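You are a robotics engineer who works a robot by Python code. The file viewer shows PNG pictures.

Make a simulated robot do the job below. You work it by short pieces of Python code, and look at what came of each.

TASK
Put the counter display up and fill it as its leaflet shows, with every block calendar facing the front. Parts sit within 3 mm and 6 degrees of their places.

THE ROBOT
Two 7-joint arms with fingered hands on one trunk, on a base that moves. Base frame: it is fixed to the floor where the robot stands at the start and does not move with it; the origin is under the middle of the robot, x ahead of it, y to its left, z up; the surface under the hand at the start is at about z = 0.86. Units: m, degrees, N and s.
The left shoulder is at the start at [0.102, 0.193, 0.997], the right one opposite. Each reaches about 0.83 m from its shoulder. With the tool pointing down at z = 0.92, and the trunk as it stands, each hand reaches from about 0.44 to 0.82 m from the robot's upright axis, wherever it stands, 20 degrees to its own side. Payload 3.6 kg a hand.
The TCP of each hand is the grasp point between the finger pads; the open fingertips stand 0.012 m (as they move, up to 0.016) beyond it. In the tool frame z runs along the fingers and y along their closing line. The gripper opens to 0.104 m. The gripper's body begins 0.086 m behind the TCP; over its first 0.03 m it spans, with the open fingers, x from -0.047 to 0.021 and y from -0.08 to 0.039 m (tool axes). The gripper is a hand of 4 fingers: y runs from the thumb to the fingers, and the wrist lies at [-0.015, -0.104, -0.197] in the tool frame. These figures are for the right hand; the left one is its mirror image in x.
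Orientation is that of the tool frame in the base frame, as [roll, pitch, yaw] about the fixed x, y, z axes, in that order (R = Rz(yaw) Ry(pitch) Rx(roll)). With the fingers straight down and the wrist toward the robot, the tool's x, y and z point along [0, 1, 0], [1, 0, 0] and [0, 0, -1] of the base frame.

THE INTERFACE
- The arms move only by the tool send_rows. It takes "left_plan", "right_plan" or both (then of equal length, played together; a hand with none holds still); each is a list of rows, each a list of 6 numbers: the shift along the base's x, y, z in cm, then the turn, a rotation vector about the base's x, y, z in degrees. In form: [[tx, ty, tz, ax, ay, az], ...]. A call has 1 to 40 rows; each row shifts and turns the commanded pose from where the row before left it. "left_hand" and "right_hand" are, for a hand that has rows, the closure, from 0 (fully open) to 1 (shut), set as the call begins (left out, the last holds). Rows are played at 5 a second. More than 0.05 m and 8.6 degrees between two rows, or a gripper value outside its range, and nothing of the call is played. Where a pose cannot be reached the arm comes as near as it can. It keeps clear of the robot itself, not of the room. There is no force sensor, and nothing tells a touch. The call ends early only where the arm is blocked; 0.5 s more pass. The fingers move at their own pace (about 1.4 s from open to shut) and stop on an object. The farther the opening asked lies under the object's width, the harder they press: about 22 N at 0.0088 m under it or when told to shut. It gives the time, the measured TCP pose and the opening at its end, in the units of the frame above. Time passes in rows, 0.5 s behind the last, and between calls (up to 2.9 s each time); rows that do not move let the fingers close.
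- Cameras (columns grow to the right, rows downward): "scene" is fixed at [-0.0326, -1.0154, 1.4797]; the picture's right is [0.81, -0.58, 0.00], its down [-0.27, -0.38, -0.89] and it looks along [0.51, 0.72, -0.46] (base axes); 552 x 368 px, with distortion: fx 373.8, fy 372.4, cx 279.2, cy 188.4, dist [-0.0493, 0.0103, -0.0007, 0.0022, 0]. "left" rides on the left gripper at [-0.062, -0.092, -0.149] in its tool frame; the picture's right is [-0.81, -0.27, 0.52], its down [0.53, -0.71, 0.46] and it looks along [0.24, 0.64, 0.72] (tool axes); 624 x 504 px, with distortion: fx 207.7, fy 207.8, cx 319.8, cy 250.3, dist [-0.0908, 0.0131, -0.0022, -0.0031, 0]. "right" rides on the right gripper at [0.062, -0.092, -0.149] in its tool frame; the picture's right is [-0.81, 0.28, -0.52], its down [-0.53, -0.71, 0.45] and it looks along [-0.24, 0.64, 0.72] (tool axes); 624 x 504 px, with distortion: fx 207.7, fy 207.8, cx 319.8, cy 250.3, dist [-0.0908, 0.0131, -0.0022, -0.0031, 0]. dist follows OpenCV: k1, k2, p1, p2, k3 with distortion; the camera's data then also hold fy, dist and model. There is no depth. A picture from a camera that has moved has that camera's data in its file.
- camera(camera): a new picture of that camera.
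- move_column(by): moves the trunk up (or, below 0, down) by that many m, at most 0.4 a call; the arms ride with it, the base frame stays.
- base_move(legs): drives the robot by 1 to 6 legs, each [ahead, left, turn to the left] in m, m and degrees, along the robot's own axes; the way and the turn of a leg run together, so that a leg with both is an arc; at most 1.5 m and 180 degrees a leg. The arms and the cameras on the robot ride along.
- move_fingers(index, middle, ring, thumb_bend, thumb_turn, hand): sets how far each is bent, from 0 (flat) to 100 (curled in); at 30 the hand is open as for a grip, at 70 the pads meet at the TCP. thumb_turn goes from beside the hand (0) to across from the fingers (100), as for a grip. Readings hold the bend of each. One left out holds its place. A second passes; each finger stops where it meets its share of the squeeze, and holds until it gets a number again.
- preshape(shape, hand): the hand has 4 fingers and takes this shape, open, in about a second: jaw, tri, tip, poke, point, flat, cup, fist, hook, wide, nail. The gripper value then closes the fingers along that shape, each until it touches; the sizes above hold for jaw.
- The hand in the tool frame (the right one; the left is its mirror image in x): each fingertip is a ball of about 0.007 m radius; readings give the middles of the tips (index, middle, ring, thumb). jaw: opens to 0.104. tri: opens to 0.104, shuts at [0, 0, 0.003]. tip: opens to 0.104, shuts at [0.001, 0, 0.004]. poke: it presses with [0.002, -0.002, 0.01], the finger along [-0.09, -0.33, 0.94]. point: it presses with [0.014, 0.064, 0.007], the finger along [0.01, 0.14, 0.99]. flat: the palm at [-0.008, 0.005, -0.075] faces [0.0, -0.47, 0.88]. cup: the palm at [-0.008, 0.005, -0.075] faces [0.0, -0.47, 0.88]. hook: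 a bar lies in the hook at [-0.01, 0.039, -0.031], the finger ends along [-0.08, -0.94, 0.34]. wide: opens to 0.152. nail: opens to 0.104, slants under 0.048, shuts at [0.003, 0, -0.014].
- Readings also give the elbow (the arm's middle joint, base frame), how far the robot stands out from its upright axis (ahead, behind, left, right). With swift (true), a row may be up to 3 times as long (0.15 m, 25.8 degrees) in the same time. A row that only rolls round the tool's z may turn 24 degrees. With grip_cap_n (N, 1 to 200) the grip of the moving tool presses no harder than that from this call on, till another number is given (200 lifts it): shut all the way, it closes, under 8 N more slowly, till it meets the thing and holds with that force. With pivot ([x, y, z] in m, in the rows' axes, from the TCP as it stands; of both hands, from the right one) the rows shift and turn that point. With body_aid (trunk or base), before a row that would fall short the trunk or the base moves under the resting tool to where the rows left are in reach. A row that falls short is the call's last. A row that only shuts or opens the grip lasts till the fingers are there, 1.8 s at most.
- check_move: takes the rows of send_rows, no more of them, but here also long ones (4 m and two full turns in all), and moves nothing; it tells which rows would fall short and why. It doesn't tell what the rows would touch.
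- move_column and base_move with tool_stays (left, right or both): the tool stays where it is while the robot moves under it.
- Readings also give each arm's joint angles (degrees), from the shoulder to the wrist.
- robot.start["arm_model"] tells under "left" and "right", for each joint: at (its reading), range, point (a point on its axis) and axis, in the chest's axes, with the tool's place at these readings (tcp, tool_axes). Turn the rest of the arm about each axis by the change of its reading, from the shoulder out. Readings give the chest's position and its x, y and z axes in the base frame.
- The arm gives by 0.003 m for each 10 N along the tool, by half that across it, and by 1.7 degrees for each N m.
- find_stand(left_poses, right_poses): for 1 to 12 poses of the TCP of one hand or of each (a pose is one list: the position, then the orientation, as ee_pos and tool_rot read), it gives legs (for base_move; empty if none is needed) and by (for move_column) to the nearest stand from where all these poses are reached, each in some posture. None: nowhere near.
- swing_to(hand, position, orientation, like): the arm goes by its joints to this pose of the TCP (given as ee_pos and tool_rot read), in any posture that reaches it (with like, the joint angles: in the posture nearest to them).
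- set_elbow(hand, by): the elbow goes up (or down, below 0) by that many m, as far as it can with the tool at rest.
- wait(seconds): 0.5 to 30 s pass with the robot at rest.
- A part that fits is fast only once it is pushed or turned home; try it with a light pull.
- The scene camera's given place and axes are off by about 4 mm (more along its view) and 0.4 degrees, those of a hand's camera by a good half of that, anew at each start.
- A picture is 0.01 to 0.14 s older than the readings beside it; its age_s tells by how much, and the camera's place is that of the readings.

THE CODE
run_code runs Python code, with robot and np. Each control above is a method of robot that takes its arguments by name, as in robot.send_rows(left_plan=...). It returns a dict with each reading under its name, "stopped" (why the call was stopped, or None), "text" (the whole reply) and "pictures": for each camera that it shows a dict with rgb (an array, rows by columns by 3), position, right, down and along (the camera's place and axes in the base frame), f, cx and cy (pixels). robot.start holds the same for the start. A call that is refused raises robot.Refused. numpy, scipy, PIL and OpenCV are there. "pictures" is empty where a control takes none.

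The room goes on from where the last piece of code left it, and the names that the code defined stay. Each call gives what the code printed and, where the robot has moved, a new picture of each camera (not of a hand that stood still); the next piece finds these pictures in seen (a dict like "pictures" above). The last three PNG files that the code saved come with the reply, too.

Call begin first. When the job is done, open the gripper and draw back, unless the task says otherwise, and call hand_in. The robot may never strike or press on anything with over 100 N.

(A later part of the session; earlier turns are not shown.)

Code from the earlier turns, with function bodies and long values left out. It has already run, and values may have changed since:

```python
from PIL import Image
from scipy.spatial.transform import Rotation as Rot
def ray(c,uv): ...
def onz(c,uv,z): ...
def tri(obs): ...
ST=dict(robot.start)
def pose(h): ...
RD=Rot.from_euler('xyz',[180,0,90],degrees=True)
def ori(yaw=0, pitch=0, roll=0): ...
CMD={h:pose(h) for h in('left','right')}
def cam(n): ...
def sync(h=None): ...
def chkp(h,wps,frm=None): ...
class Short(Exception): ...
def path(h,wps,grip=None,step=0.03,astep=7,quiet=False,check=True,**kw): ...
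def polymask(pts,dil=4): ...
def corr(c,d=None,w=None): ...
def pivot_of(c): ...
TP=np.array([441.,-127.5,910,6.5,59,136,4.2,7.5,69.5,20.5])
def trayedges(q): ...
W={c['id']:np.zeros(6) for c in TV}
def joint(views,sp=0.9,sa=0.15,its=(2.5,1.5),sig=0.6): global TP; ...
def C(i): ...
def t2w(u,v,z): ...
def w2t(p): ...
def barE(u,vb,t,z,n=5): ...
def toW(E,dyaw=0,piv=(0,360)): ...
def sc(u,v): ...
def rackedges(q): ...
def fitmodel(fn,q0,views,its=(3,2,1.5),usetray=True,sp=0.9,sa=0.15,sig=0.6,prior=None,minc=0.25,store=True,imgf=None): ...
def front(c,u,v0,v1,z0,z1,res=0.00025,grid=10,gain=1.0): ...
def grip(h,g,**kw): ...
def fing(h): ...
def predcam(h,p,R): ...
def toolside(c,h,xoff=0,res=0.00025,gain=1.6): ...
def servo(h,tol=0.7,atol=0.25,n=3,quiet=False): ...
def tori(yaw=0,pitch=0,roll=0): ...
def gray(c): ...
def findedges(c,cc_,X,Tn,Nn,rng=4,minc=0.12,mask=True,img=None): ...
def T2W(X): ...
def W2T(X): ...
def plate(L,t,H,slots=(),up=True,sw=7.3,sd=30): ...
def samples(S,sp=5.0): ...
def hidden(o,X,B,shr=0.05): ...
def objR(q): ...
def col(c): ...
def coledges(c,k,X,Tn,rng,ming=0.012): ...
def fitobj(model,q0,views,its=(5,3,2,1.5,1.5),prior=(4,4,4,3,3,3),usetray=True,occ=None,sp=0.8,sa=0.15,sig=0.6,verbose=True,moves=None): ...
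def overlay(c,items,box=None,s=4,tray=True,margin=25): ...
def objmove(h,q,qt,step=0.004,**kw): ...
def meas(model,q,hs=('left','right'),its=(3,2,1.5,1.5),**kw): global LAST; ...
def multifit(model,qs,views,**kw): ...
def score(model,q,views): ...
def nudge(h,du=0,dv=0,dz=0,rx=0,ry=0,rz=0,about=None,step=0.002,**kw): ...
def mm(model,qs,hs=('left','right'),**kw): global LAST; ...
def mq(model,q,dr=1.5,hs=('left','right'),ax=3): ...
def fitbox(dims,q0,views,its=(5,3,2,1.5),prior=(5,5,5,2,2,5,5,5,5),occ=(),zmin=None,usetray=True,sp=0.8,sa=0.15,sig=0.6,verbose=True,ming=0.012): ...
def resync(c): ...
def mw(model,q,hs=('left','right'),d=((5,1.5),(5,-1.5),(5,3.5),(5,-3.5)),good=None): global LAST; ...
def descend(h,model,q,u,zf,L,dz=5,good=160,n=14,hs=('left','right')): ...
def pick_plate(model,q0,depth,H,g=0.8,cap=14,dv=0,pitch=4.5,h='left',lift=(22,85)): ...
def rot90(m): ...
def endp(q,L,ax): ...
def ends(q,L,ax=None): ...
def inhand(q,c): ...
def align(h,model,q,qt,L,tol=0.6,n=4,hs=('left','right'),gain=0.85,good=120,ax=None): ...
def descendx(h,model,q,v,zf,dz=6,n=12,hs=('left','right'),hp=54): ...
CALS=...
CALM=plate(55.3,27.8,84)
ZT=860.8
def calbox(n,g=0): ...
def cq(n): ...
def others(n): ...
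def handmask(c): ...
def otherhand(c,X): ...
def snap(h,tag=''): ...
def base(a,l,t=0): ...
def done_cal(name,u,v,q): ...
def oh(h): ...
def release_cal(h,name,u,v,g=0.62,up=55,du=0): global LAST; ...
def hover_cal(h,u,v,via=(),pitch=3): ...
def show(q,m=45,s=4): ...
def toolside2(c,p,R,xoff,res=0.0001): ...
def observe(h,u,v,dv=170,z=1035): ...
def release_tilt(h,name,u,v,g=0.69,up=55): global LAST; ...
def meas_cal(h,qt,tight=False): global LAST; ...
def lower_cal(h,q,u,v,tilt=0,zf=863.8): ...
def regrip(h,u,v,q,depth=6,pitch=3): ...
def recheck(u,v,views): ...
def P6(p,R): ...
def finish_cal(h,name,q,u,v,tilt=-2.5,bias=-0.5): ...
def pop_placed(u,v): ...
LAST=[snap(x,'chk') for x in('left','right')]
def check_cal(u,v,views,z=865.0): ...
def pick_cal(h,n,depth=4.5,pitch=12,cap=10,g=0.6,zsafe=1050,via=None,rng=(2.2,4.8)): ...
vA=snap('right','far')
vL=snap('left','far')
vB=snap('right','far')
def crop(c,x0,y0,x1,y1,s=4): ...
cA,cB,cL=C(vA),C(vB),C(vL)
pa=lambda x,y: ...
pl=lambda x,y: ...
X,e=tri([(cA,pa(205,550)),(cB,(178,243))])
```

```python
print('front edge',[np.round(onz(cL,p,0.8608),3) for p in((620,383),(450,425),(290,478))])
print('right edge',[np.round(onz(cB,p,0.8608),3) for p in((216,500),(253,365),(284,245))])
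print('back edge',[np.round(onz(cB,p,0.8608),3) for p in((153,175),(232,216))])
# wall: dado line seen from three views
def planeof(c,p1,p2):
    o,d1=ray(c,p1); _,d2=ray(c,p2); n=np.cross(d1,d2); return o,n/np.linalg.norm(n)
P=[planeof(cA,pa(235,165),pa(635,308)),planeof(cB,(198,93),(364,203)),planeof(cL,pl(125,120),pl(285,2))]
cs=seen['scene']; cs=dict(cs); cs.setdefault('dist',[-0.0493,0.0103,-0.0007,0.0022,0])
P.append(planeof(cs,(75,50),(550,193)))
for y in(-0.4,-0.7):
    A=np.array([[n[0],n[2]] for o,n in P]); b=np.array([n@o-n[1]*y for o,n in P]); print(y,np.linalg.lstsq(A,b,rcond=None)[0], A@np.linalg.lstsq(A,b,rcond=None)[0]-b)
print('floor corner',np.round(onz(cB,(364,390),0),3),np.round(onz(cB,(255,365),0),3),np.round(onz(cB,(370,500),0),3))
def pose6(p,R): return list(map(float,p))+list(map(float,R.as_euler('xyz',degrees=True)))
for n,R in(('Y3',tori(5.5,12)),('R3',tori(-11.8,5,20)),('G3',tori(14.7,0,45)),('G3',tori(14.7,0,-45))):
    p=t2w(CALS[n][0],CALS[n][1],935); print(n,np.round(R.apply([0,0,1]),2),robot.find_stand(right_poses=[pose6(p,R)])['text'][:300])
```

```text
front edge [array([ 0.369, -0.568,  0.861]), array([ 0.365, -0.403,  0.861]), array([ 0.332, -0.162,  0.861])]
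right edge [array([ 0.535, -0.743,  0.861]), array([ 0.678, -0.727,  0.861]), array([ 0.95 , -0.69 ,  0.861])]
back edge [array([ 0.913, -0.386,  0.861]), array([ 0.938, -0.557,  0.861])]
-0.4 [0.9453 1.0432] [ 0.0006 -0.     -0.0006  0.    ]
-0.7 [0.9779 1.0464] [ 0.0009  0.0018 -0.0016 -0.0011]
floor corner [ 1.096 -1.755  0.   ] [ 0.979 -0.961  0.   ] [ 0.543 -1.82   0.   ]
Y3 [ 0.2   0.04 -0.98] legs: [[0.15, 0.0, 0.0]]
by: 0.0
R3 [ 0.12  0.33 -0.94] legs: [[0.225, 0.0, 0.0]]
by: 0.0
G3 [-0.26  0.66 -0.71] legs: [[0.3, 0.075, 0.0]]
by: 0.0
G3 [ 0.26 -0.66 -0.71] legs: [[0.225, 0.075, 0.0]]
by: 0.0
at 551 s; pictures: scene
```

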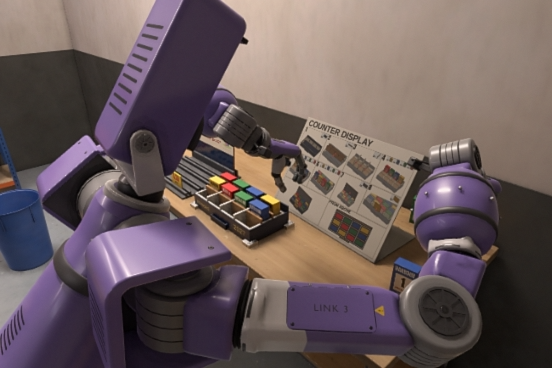

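```python
for R in (ori(-70,35),ori(-60,35),ori(-45,35)):
    print(chkp('right',[(np.array([0.45,-0.85,1.10]),ori(-20,20)),(np.array([0.35,-0.95,1.12]),R)]))
```

```text
[3, 6] right hand would fall short: row 6 (row 6: joint 4 at its end (1 is at the shoulder); short by 0.04 m and 15.0 degrees; another posture of the arm reaches the last pose; with body_aid the robot looks for a place from which the rows are in reach)
[3, 6] right hand would fall short: row 5, 6 (row 5: joint 4 at its end (1 is at the shoulder); short by 0.017 m and 5.0 degrees; the last pose is in reach with the trunk moved by -0.1 m; with body_aid the robot looks for a place from which the rows are in reach)
[3, 5] right hand would fall short: row 5 (row 5: joint 4 at its end (1 is at the shoulder); short by 0.059 m and 12.0 degrees; the last pose is in reach with the trunk moved by -0.1 m; with body_aid the robot looks for a place from which the rows are in reach)
at 551 s; pictures: scene
```

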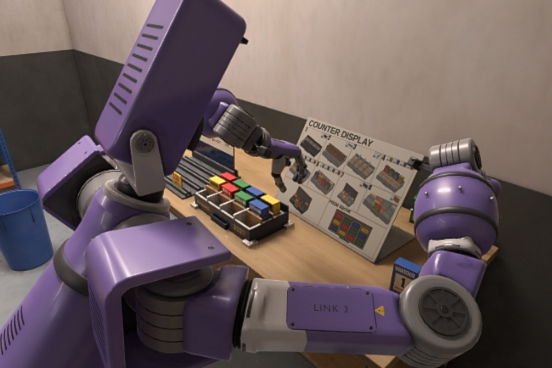

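```python
best=None
for p,R in ((np.array([0.48,-0.98,1.08]),ori(-50,10,-25)),(np.array([0.45,-1.0,1.08]),ori(-60,0,-20)),(np.array([0.45,-1.0,1.08]),ori(-50,10)),(np.array([0.5,-0.95,1.08]),ori(-40,0))):
    t=chkp('right',[(np.array([0.55,-0.82,1.08]),ori(-15,10)),(p,R)]); print(t[:100])
    if t.startswith('every') and best is None: best=(p,R)
if best: path('right',[(np.array([0.55,-0.82,1.08]),ori(-15,10)),best])
```

```text
every row is in reach
every row is in reach
every row is in reach
every row is in reach
right at [ 0.4781 -0.9821  1.0799] [170.5, 25.0, 40.0] err mm [-1.9 -2.1 -0.1] deg [ 0.3  0.3 -0.2] w 0.0311 j [ 114   71  -64  101   37 -112   47]
at 554 s; pictures: scene, right
```

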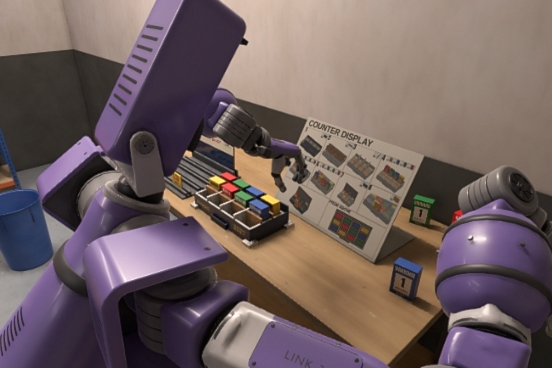

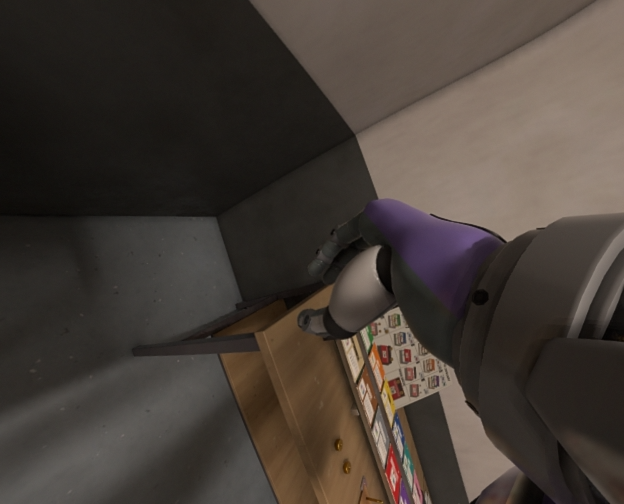

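```python
vS=snap('right','side'); cS=C(vS); print(cS['position'])
f=onz(cS,(135,350),0); print('leg foot',np.round(f,3),np.round(w2t(f)))
f2=onz(cS,(238,306),0); print('other foot?',np.round(f2,3))
print('room corner',np.round(onz(cS,(217,216),0),3))
for z in(0.7,0.75,0.8,0.86,0.9):
    print(z,[np.round(onz(cS,p,z),3)[:2] for p in((257,333),(322,500),(330,286))])
crop(vS,100,250,480,504,3).save('a.png')
```

```text
[ 0.4903 -0.8222  1.1736]
leg foot [ 0.386 -1.178  0.   ] [ -180. -1036.     0.]
other foot? [ 0.444 -1.769  0.   ]
room corner [ 1.083 -1.757  0.   ]
0.7 [array([ 0.383, -1.246]), array([-0.198, -1.319]), array([ 0.432, -1.769])]
0.75 [array([ 0.395, -1.201]), array([-0.126, -1.267]), array([ 0.438, -1.669])]
0.8 [array([ 0.406, -1.156]), array([-0.053, -1.214]), array([ 0.444, -1.569])]
0.86 [array([ 0.419, -1.103]), array([ 0.034, -1.151]), array([ 0.452, -1.449])]
0.9 [array([ 0.429, -1.067]), array([ 0.092, -1.109]), array([ 0.456, -1.369])]
at 554 s; pictures: a.png
```

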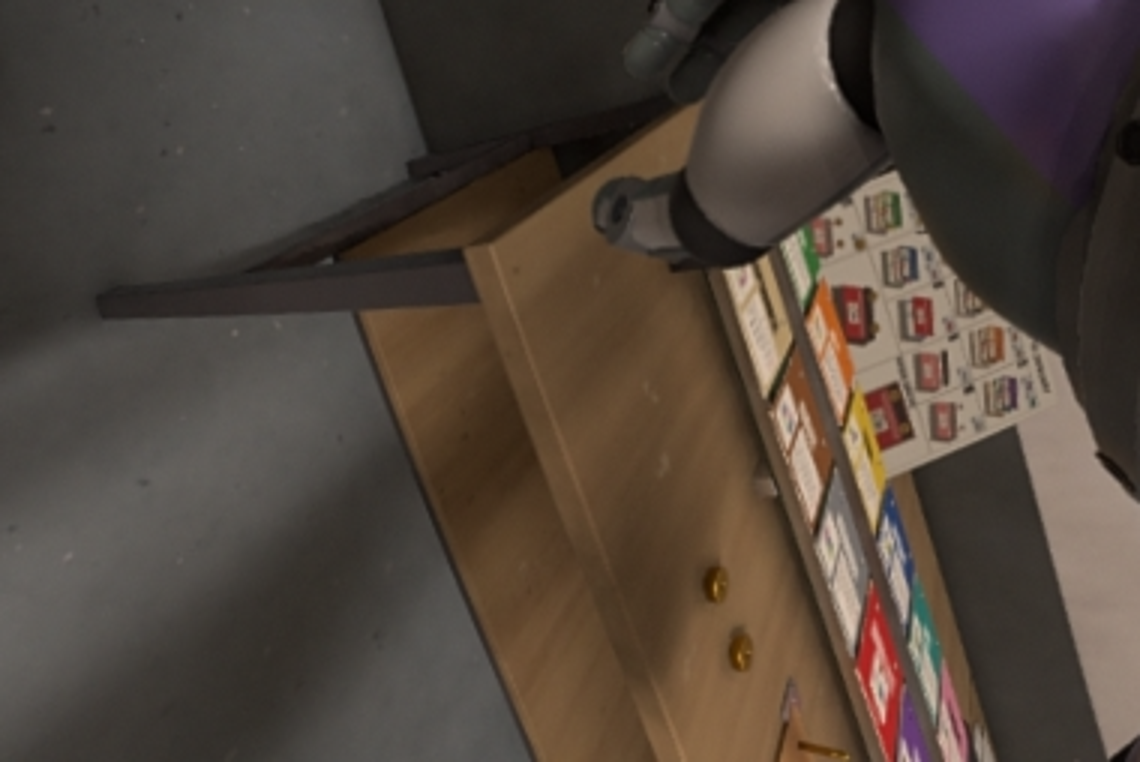

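```python
path('right',[(np.array([0.55,-0.82,1.08]),ori(-15,10))],quiet=True)
for p,R in ((np.array([0.33,-0.30,1.0]),ori(0,-45)),(np.array([0.30,-0.30,1.0]),ori(0,-30)),(np.array([0.30,-0.25,1.0]),ori(-30,-30)),(np.array([0.33,-0.25,1.0]),ori(-60,-20)),(np.array([0.3,-0.2,1.0]),ori(-80,-20)),(np.array([0.36,-0.3,1.0]),ori(0,-25))):
    t=chkp('left',[(p,R)]); print(t[:130])
for p,R in ((np.array([0.33,-0.75,1.0]),ori(0,-45)),(np.array([0.30,-0.8,1.0]),ori(0,-30)),(np.array([0.30,-0.8,1.0]),ori(60,-20)),(np.array([0.3,-0.8,1.0]),ori(80,-20)),(np.array([0.25,-0.85,1.0]),ori(90,0))):
    t=chkp('right',[(p,R)]); print('R',t[:130])
```

```text
every row is in reach
every row is in reach
every row is in reach
every row is in reach
every row is in reach
every row is in reach
R every row is in reach
R every row is in reach
R every row is in reach
R every row is in reach
R every row is in reach
at 556 s; pictures: scene, right
```

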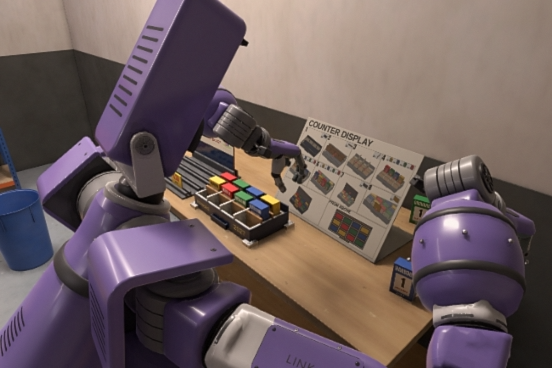

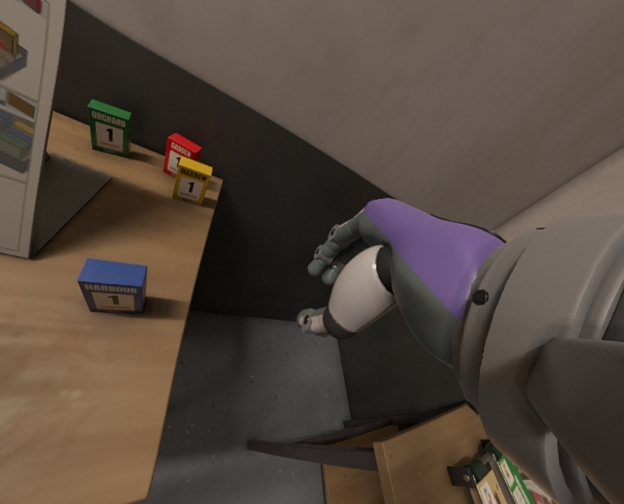

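```python
vS2=snap('right','side')
path('right',[(np.array([0.27,-0.85,1.03]),ori(90,0))]); vU=snap('right','under'); print(ST['right_elbow'],ST['stands out'])
```

```text
right at [ 0.2678 -0.8513  1.0293] [-179.9, 0.0, -179.8] err mm [-2.2 -1.3 -0.7] deg [-0.1 -0.   0.2] w 0.0311 j [103 108 -61 114 137 -93 -78]
[-0.0002, -0.9652, 1.1755] [0.526, 0.267, 0.45, 0.593]
at 559 s; pictures: scene, right
```

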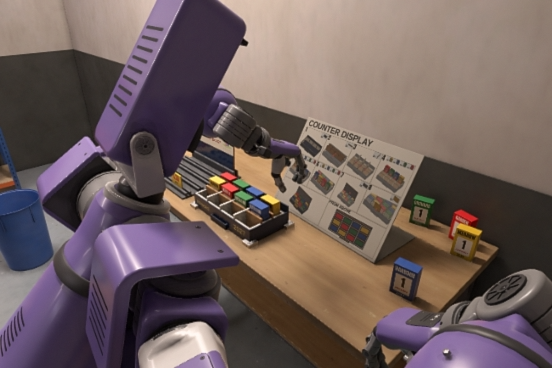

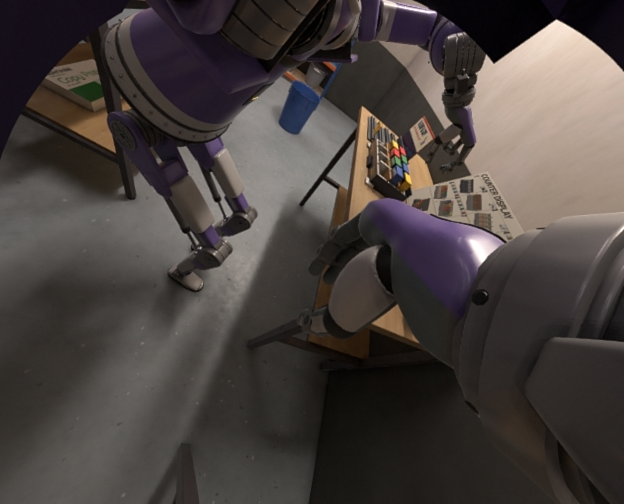

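```python
cU=C(vU); print(cU['position'])
crop(vU,80,0,400,380,3).save('a.png')
def ony(c,uv,y):
    o,d=ray(c,uv); return o+d*(y-o[1])/d[1]
print('foot tip',onz(cU,(203,287),0.01),'heel',onz(cU,(169,273),0.02))
print('table leg foot',onz(cU,(249,345),0),np.round(w2t(onz(cU,(249,345),0))),'far leg',np.round(w2t(onz(cU,(301,205),0))))
print('rear table leg',onz(cU,(131,198),0))
for y in(-0.62,-0.58,-0.54): print('knee',y,ony(cU,(230,248),y),ony(cU,(207,258),y))
for y in(-0.40,-0.36,-0.32): print('knee L',y,ony(cU,(257,215),y))
for y in(-0.55,-0.5,-0.47): print('belly',y,ony(cU,(231,127),y),ony(cU,(280,78),y))
X,e=tri([(cS,(257,333)),(C(vS2),(374,443))]); print('side table corner',X,e,np.round(w2t(X)))
```

```text
[ 0.2069 -0.9412  1.1793]
foot tip [ 0.0752 -0.5644  0.01  ] heel [-0.0965 -0.5901  0.02  ]
table leg foot [ 0.4321 -0.7145  0.    ] [ -80. -581.    0.] far leg [-79. 566.   0.]
rear table leg [-0.5256 -0.3378  0.    ]
knee -0.62 [ 0.1373 -0.62    0.6092] [ 0.0801 -0.62    0.4686]
knee -0.58 [ 0.1286 -0.58    0.5382] [ 0.0643 -0.58    0.3801]
knee -0.54 [ 0.1199 -0.54    0.4672] [ 0.0485 -0.54    0.2916]
knee L -0.4 [ 0.1328 -0.4     0.5433]
knee L -0.36 [ 0.1273 -0.36    0.4963]
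knee L -0.32 [ 0.1218 -0.32    0.4492]
belly -0.55 [ 0.0252 -0.55    0.9059] [ 0.0812 -0.55    1.0419]
belly -0.5 [ 0.002  -0.5     0.8709] [ 0.0651 -0.5     1.0243]
belly -0.47 [-0.0119 -0.47    0.8499] [ 0.0555 -0.47    1.0138]
side table corner [ 0.4199 -1.1078  0.8494] [2.1, 2.3] [-138. -970.  849.]
at 559 s; pictures: a.png
```

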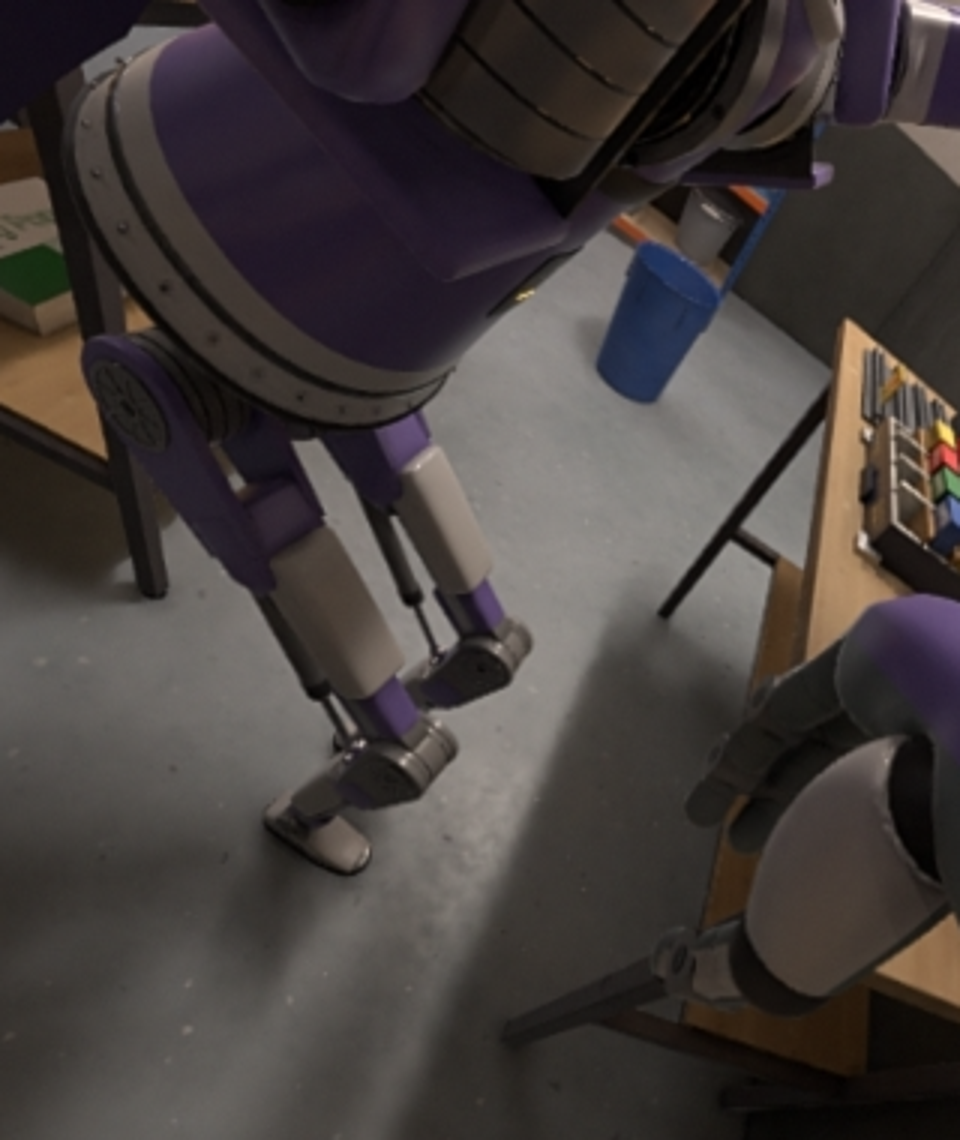

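```python
def pick2(h,n,depth=4.0,pitch=12,cap=10,g=0.6,zsafe=1050,via=None,roll=0,lift=True):
    u,v,a=CALS[n]; top_=ZT+84
    grip(h,g)
    path(h,(via or [])+[(t2w(u,v,zsafe-30),tori(a,pitch,roll)),(t2w(u,v,top_+32),None,0.015)],quiet=True)
    c=snap(h,'pre'); q=multifit(CALM,[cq(n)+d for d in(np.zeros(6),[3,0,0,0,0,0],[-3,0,0,0,0,0])],[c],its=(4,3,2,1.5),prior=(3,3,0.3,0.1,0.1,3),usetray=False,occ=others(n)); resync(c)
    if np.abs(q[:2]-[u,v]).max()>6 or score(CALM,q,[c])<35: raise Short('calendar not where expected')
    u,v,a=q[0],q[1],q[5]; off=Rot.from_euler('z',a,degrees=True).apply([0.8,0,0]); U,V=u+off[0],v+off[1]
    path(h,[(t2w(U,V,top_+18),tori(a,pitch,roll),0.008),(t2w(U,V,top_-depth),None,0.006)],quiet=True)
    print('tcp',np.round(w2t(pose(h)[0]),1),'aim',np.round([U,V,top_-depth],1))
    grip(h,1.0,grip_cap_n=cap)
    if not 0.019<ST[h+'_gripper_width']<0.032: raise Short('bad grip')
    nudge(h,dz=7,step=0.003); fing(h)
    if lift: path(h,[(t2w(U,V,zsafe),None,0.015)],quiet=True); fing(h)
    del CALS[n]
path('right',[(np.array([0.5,-0.75,1.06]),ori(10,10))]); 
pick2('right','B3',depth=4.0)
```

```text
right at [ 0.4995 -0.7525  1.0605] [170.3, 0.1, 99.9] err mm [-0.5 -2.5  0.5] deg [-0.2  0.3 -0.1] w 0.0311 j [ 99  77 -49 122  71 -71  35]
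best [  77.33 -531.73  860.79    0.01    0.02    6.48] score 62.66
tcp [  78.2 -532.3  941.2] aim [  78.1 -531.6  940.8]
right tri w 0.024 [61.0, 61.0, 100.0, 61.0, 100.0] [[0.0089, 0.0184, 0.0036], [-0.0092, 0.0195, 0.0038], [-0.0258, -0.0049, -0.0634], [0.0001, -0.02, 0.0037]]
right tri w 0.0238 [61.0, 61.0, 100.0, 61.0, 100.0] [[0.0089, 0.0184, 0.0036], [-0.0092, 0.0195, 0.0038], [-0.0253, -0.0048, -0.0648], [-0.0014, -0.0195, 0.0026]]
at 571 s; pictures: scene, right
```

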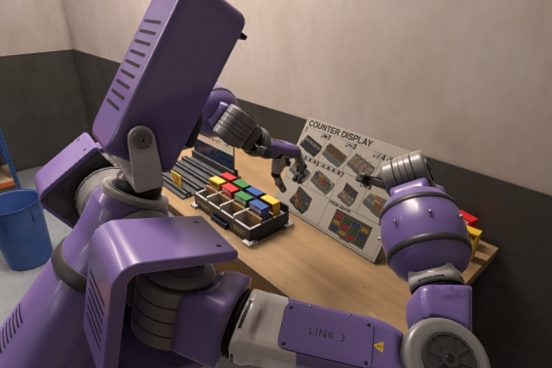

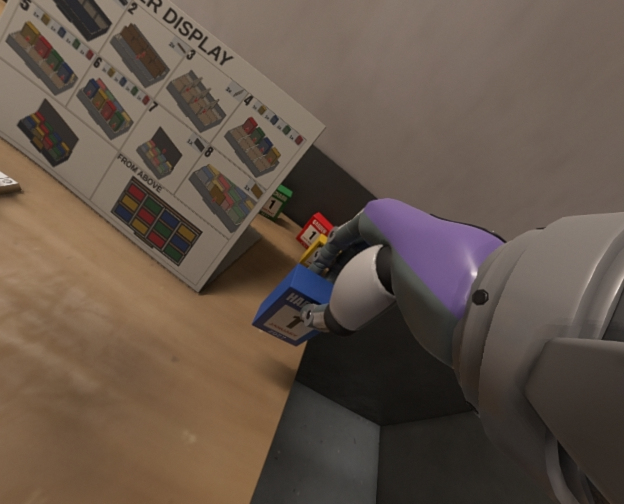

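```python
def gripcheck(h,u,v,z=1040,pitch=12):
    global LAST
    path(h,[(t2w(u,v,z),tori(0,pitch),0.015)],quiet=True); observe(oh(h),u,v,dv=175)
    LAST=[snap(x,'gc') for x in(h,oh(h))]
    q=multifit(CALM,[np.array([u+a,v,z-80+b,0,c_,0.]) for a,c_ in((0,0),(4,-3)) for b in(-2,2)],LAST,its=(5,3,2,1.5),usetray=False,occ=[calbox(m) for m in CALS])
    ih=inhand(q,LAST[0]); d=84-np.hypot(ih[1],ih[2]); print('  depth',round(d,1)); show(q); return q,d
q,d=gripcheck('right',0,-440)
```

```text
best [   3.42 -441.3   960.13    0.81   -0.9     0.11] score 139.07
  in hand [  0.3 -12.9  79.9] yaw,rx,ry [-0.08  0.65 11.15]
  depth 3.0
at 574 s; pictures: scene, right, left, a.png
```

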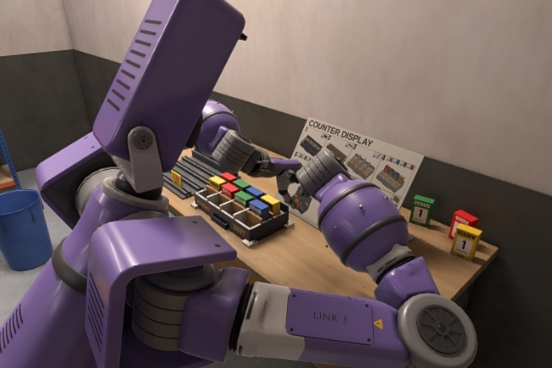

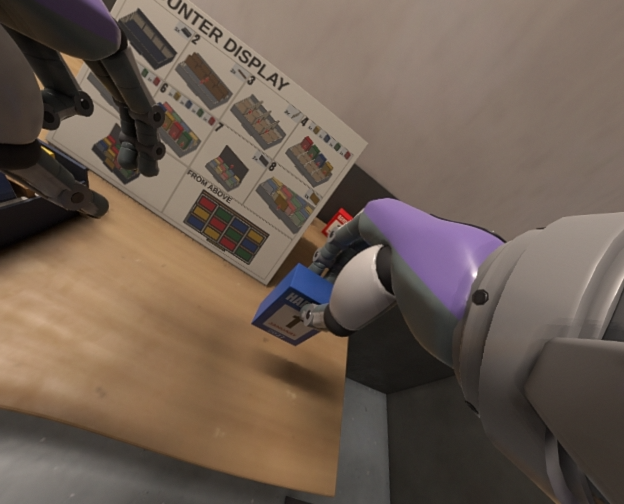

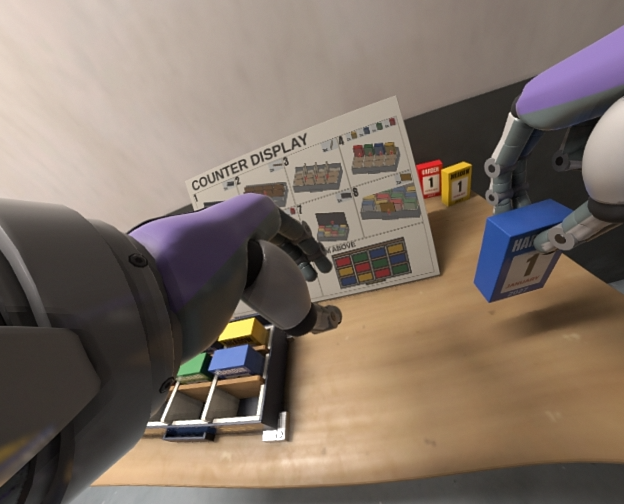

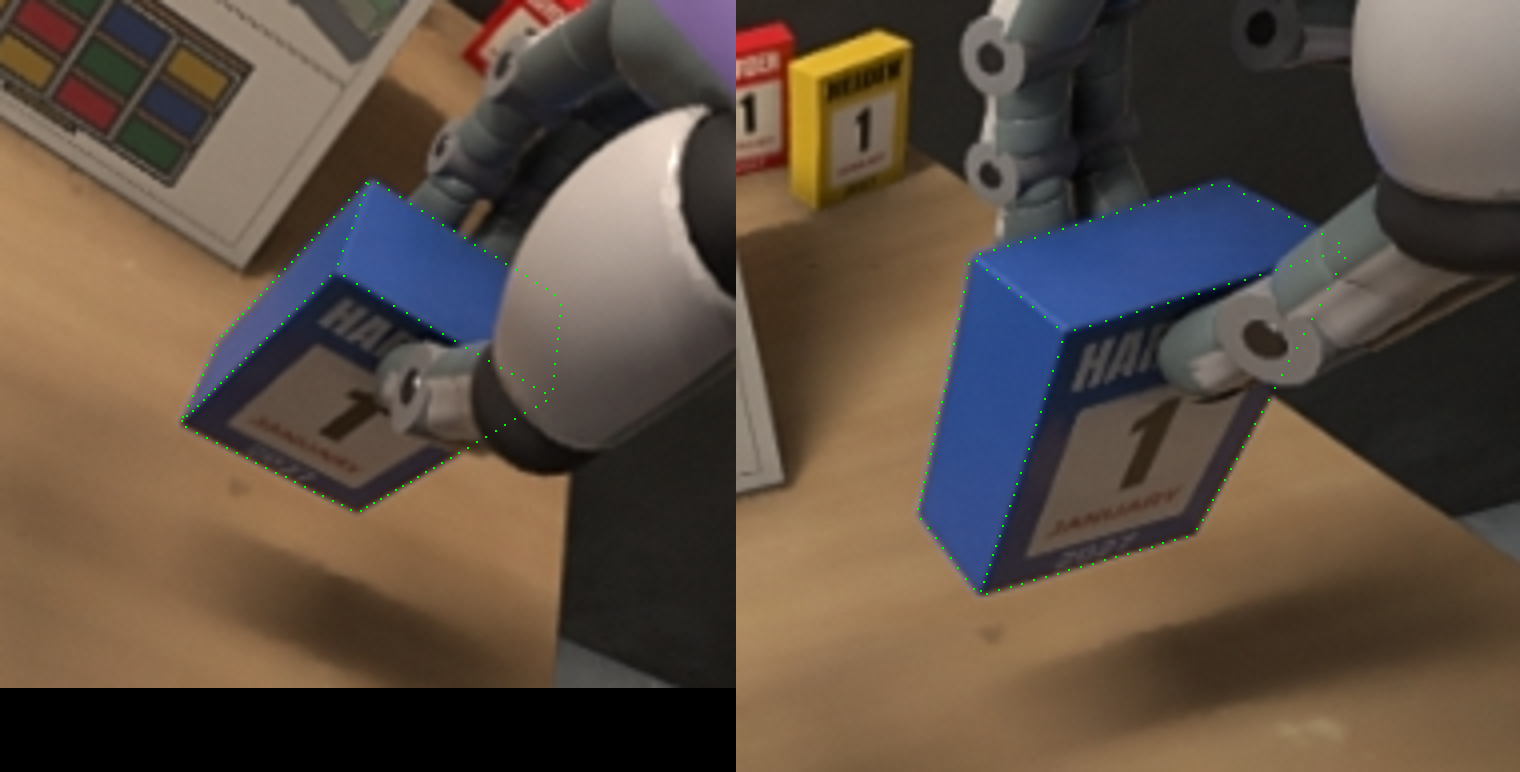

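```python
def base_to(x,y,t=0):
    bx,by,bh=ST['robot x, y, heading']; d=Rot.from_euler('z',-bh,degrees=True).apply([x-bx,y-by,0]); base(float(d[0]),float(d[1]),float(t-bh) if abs(t-bh)>0.6 else 0)
path('right',[(t2w(0,-440,1058),None,0.01)],quiet=True)
base_to(-0.095,0.06); fing('right')
observe('left',-42,105,dv=175)
q=hover_cal('right',-42,105,pitch=12); show(q)
```

```text
base [-0.0996, 0.06, 0.2] L [ -30.  274. 1035.] R [ -24.  100. 1058.]
right tri w 0.0238 [61.0, 61.0, 100.0, 61.0, 100.0] [[0.0089, 0.0184, 0.0036], [-0.0092, 0.0195, 0.0038], [-0.0253, -0.0048, -0.0648], [0.0002, -0.0198, 0.0024]]
best [-37.65 102.9  957.5    0.62  -2.79   0.32] score 134.25
  in hand [  0.  -11.2  80.3] yaw,rx,ry [-0.07  0.51  9.24]
at 582 s; pictures: scene, right, left, a.png
```

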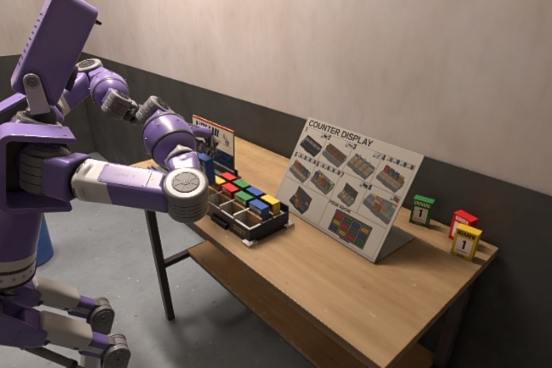

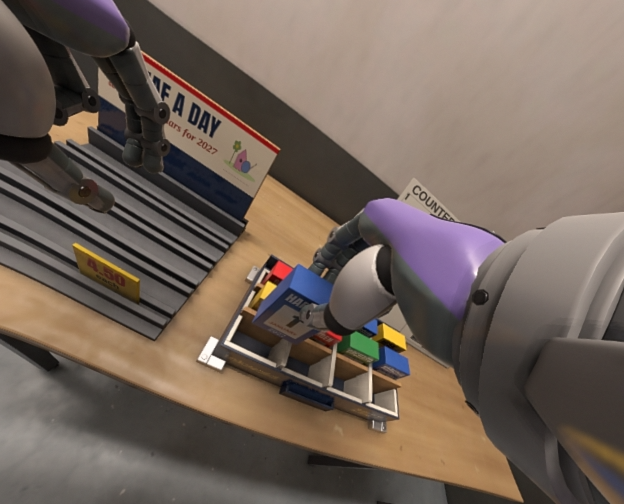

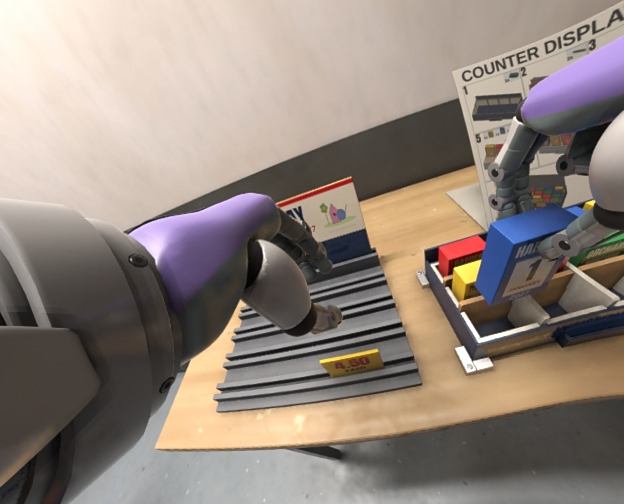

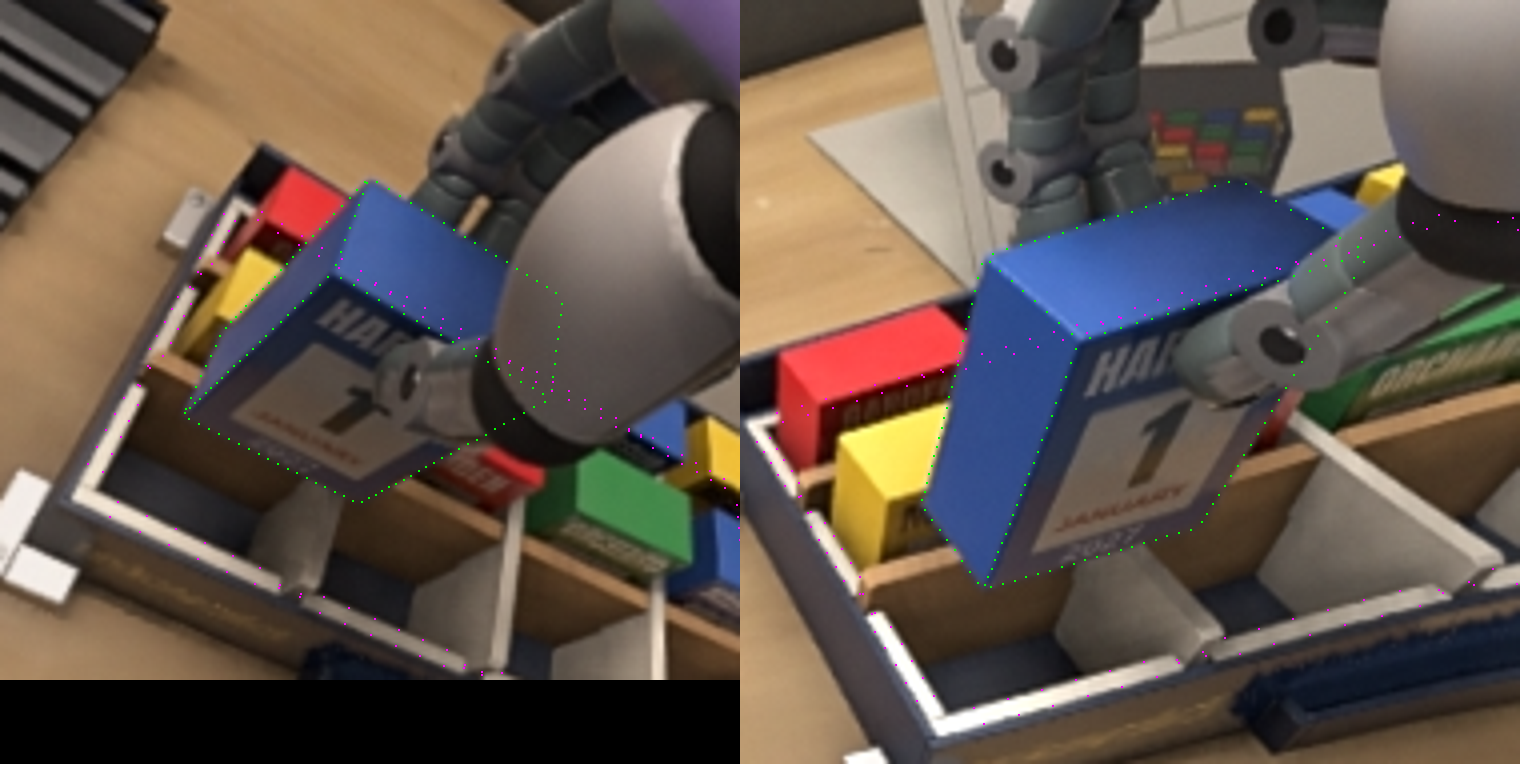

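```python
q=finish_cal('right','B3',q,-42,105,tilt=-2.5,bias=-0.8)
```

```text
best [-42.75 105.34 929.49   0.05   0.14   0.27] score 126.23
  in hand [  0.6 -11.2  80. ] yaw,rx,ry [0.34 0.79 9.18]
best [-42.6  104.78 902.71   0.12  -1.31   0.07] score 113.75
  in hand [  0.6 -11.   79.9] yaw,rx,ry [0.16 0.85 9.02]
best [-41.36 103.89 883.09  -1.17  -2.65  -0.03] score 88.48
  in hand [-0.8 -9.7 80.8] yaw,rx,ry [ 0.52 -0.21  8.78]
best [-43.17 106.87 865.     0.9   -2.2   -0.79] score 67.74
  in hand [  0.2 -10.4  80.9] yaw,rx,ry [-0.22  0.49  9.38]
right tri w 0.0314 [59.0, 56.0, 100.0, 59.0, 100.0] [[0.0092, 0.0221, 0.0031], [-0.0084, 0.0254, 0.0033], [-0.0253, -0.0048, -0.0648], [0.0006, -0.0243, 0.0032]]
best [-43.06 105.77 865.    -0.     0.    -0.42] score 91.44
CELL -42 105 off [-1.1  0.8 -0.  -0.   0.  -0.4]
best [  1.21 105.55 865.04  -0.    -0.     1.45] score 89.33
CELL 0 105 off [ 1.2  0.5  0.  -0.  -0.   1.4]
at 591 s; pictures: scene, right, a.png
```

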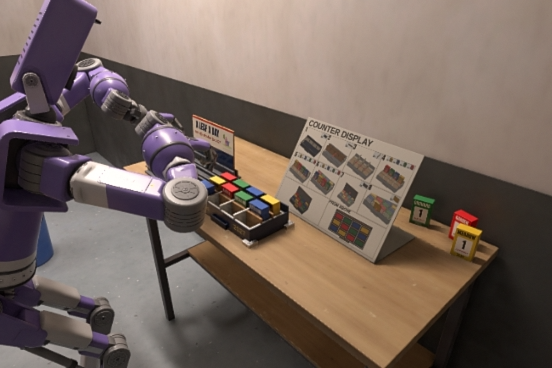

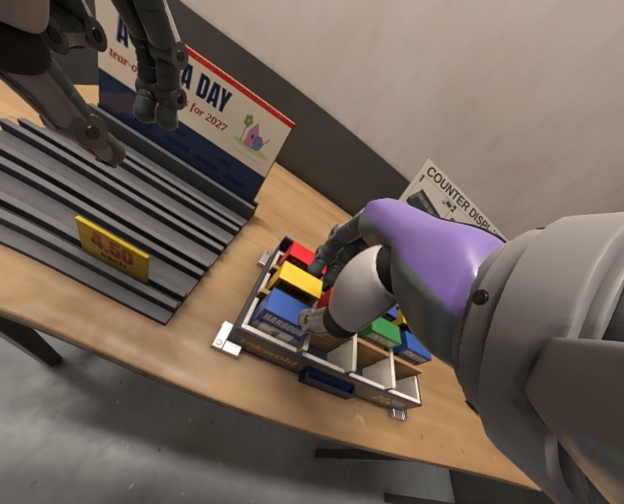

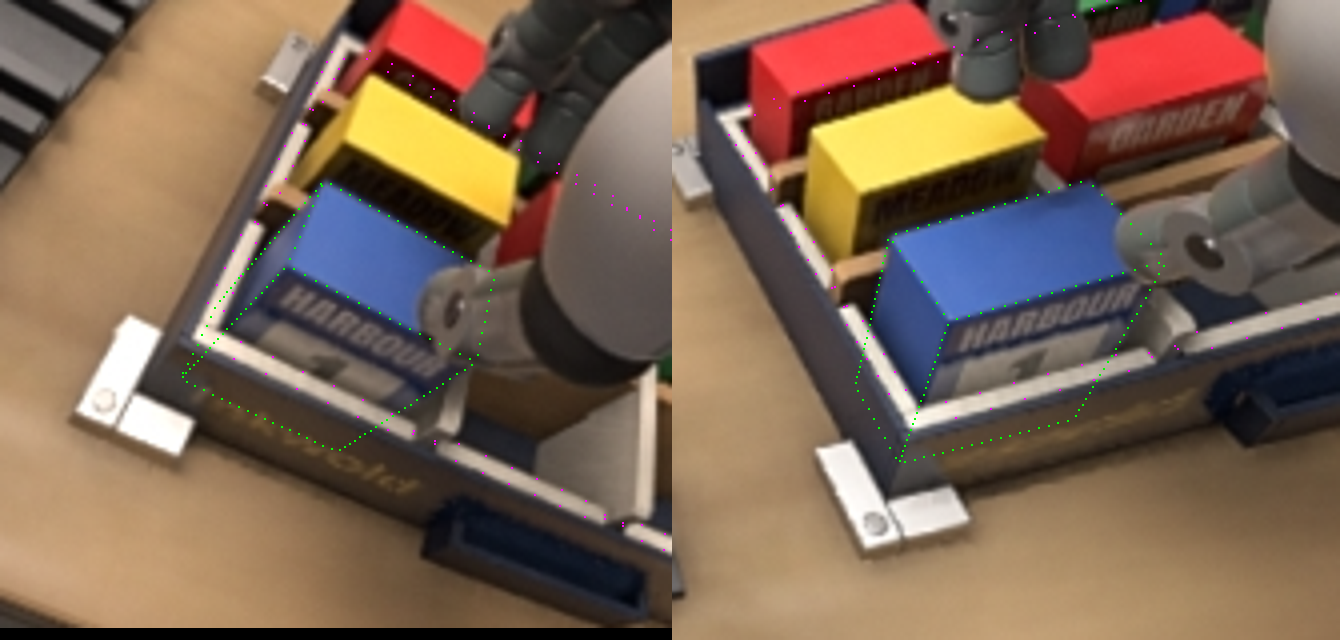

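```python
def rel(x,y,z):
    bx,by,bh=ST['robot x, y, heading']; return np.array([bx,by,0])+Rot.from_euler('z',bh,degrees=True).apply([x,y,z])
path('right',[(CMD['right'][0]+[0,0,0.06],None,0.02),(rel(0.46,-0.17,1.07),ori(8,12))],quiet=True)
for p,R in((rel(0.34,0.25,1.04),ori(-15,0)),(rel(0.37,0.25,1.05),ori(-15,0)),(rel(0.40,0.25,1.05),ori(-15,5))):
    t=chkp('left',[(p,R)]); print(t[:100])
    if t.startswith('every'): path('left',[(p,R)]); break
base_to(0.02,-0.53)
```

```text
[3] left hand would fall short: row 1, 2, 3 (row 1: joint 4 at its end (1 is at the shoulder); short
[2] left hand would fall short: row 1, 2 (row 1: joint 4 at its end (1 is at the shoulder); short by
[2] left hand would fall short: row 1, 2 (row 1: joint 4 at its end (1 is at the shoulder); short by
base [0.0227, -0.5273, 0.1] L [   7. -323. 1035.] R [ -32. -572. 1070.]
at 599 s; pictures: scene, right, left
```

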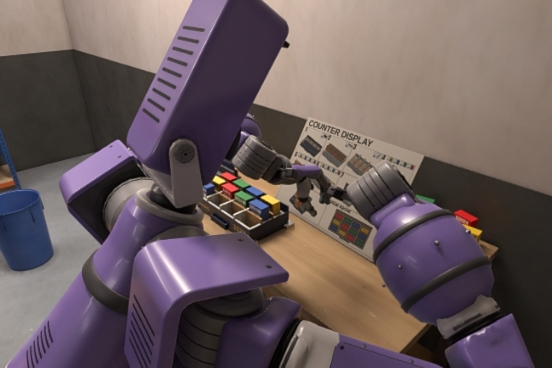

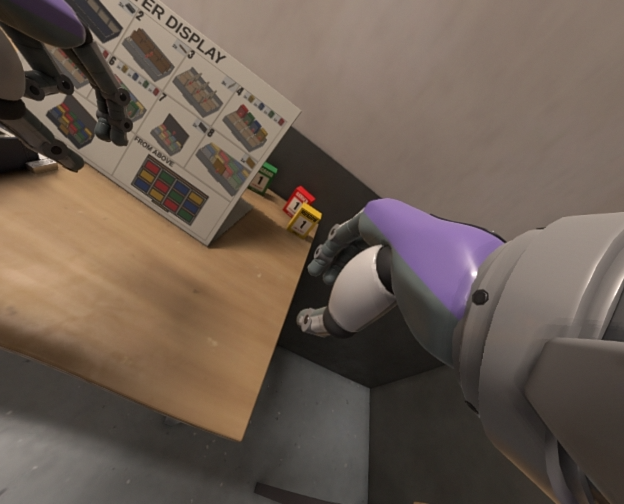

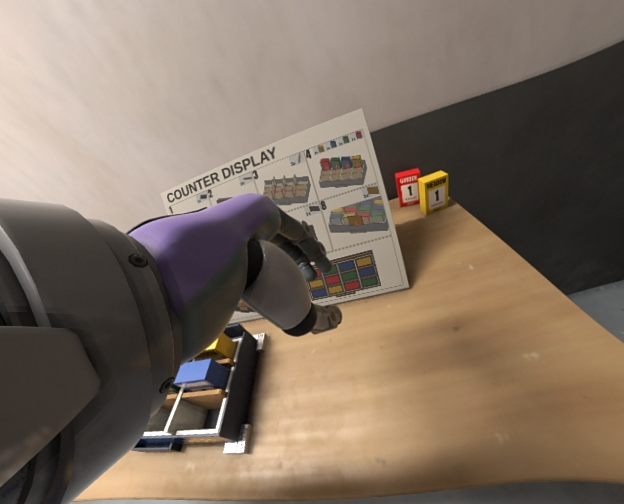

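```python
for p,R in((rel(0.28,0.46,1.07),ori(25,5)),(rel(0.30,0.48,1.07),ori(20,5)),(rel(0.33,0.5,1.07),ori(20,5))):
    wp=[(rel(0.47,0.30,1.07),ori(10,10)),(p,R)]
    t=chkp('left',wp); print(t[:100])
    if t.startswith('every'): path('left',wp); break
print(ST['left_elbow'])
```

```text
every row is in reach
left at [ 0.3018 -0.067   1.0702] [174.7, 0.2, 114.8] err mm [-0.1 -0.2  0.2] deg [-0.1 -0.4 -0.2] w 0.0318 j [146 123 -74 137  83 -92  34]
[-0.0412, -0.0567, 1.0803]
at 602 s; pictures: scene, left
```

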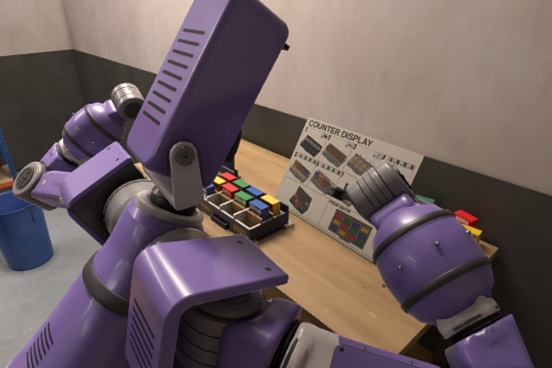

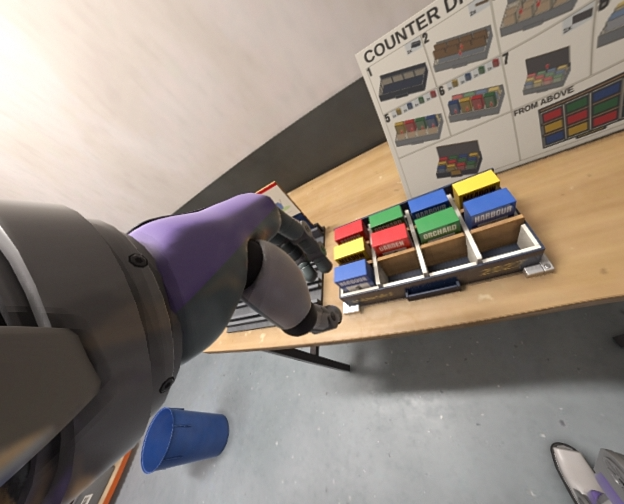

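```python
base_to(0.17,-0.53)
LF=np.array([[119,-425,860],[269,-432,1126],[285,-7,1127],[137,-7,863]],float)
LFP=np.array([(1-a)*((1-b)*LF[0]+b*LF[1])+a*((1-b)*LF[3]+b*LF[2]) for a in np.linspace(0,1,86) for b in np.linspace(0,1,61)])
def dleaf(p): return np.linalg.norm(LFP-w2t(p),axis=1).min()
def clear(p,R,h='right'):
    s=1 if h=='right' else -1
    P=dict(cam=[s*.062,-.092,-.149],wrist=[-s*.015,-.104,-.197],thumb=[s*.021,-.08,-.1],fing=[s*.021,.045,-.06],tip=[s*.01,.035,0],low=[-s*.047,-.08,-.1],low2=[-s*.047,.039,-.09])
    return {k:(int(dleaf(p+R.apply(x))),int(466-w2t(p+R.apply(x))[0]),int(w2t(p+R.apply(x))[2])) for k,x in P.items()}
def rori(a,pitch,roll): return Rot.from_euler('z',TP[3]+a,degrees=True)*Rot.from_euler('x',roll,degrees=True)*Rot.from_euler('y',-pitch,degrees=True)*RD
for n,pitch,roll in(('Y3',12,0),('R3',12,0),('R3',0,0),('R3',5,20),('R3',12,30),('G3',0,45),('G3',10,50),('G3',12,60)):
    u,v,a=CALS[n]; p=t2w(u,v,937); R=tori(a,pitch,roll)
    print(n,pitch,roll,clear(p,R)); print('    ',chkp('right',[(p+[0,0,0.08],R),(p,R)])[:150])
```

```text
base [0.1706, -0.5315, -0.2] L [  10.   57. 1070.] R [ 113. -592. 1071.]
Y3 12 0 {'cam': (87, 267, 1063), 'wrist': (172, 281, 1108), 'thumb': (122, 241, 1018), 'fing': (171, 111, 1005), 'tip': (205, 107, 944), 'low': (190, 235, 1018), 'low2': (210, 117, 1033)}
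     every row is in reach
R3 12 0 {'cam': (42, 185, 1063), 'wrist': (81, 222, 1108), 'thumb': (93, 172, 1018), 'fing': (208, 44, 1005), 'tip': (241, 43, 944), 'low': (137, 186, 1018), 'low2': (213, 70, 1033)}
     every row is in reach
R3 0 0 {'cam': (56, 156, 1086), 'wrist': (89, 184, 1134), 'thumb': (100, 153, 1037), 'fing': (224, 31, 997), 'tip': (245, 43, 937), 'low': (143, 167, 1037), 'low2': (230, 51, 1027)}
     every row is in reach
R3 5 20 {'cam': (71, 179, 1090), 'wrist': (147, 213, 1107), 'thumb': (114, 168, 1031), 'fing': (222, 41, 1004), 'tip': (242, 43, 943), 'low': (168, 181, 1007), 'low2': (247, 64, 1008)}
     every row is in reach
R3 12 30 {'cam': (83, 199, 1077), 'wrist': (163, 239, 1077), 'thumb': (119, 181, 1017), 'fing': (219, 51, 1006), 'tip': (240, 44, 948), 'low': (173, 193, 983), 'low2': (250, 78, 996)}
     every row is in reach
G3 0 45 {'cam': (78, 152, 1086), 'wrist': (160, 141, 1065), 'thumb': (107, 142, 1022), 'fing': (210, 28, 994), 'tip': (218, 47, 944), 'low': (161, 130, 974), 'low2': (240, 17, 967)}
     every row is in reach
G3 10 50 {'cam': (73, 176, 1068), 'wrist': (157, 174, 1038), 'thumb': (101, 159, 1007), 'fing': (203, 36, 996), 'tip': (216, 46, 948), 'low': (153, 148, 955), 'low2': (233, 31, 962)}
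     every row is in reach
G3 12 60 {'cam': (93, 176, 1054), 'wrist': (174, 177, 1009), 'thumb': (110, 159, 995), 'fing': (207, 36, 989), 'tip': (217, 45, 949), 'low': (159, 151, 936), 'low2': (241, 33, 944)}
     every row is in reach
at 604 s; pictures: scene, right, left
```

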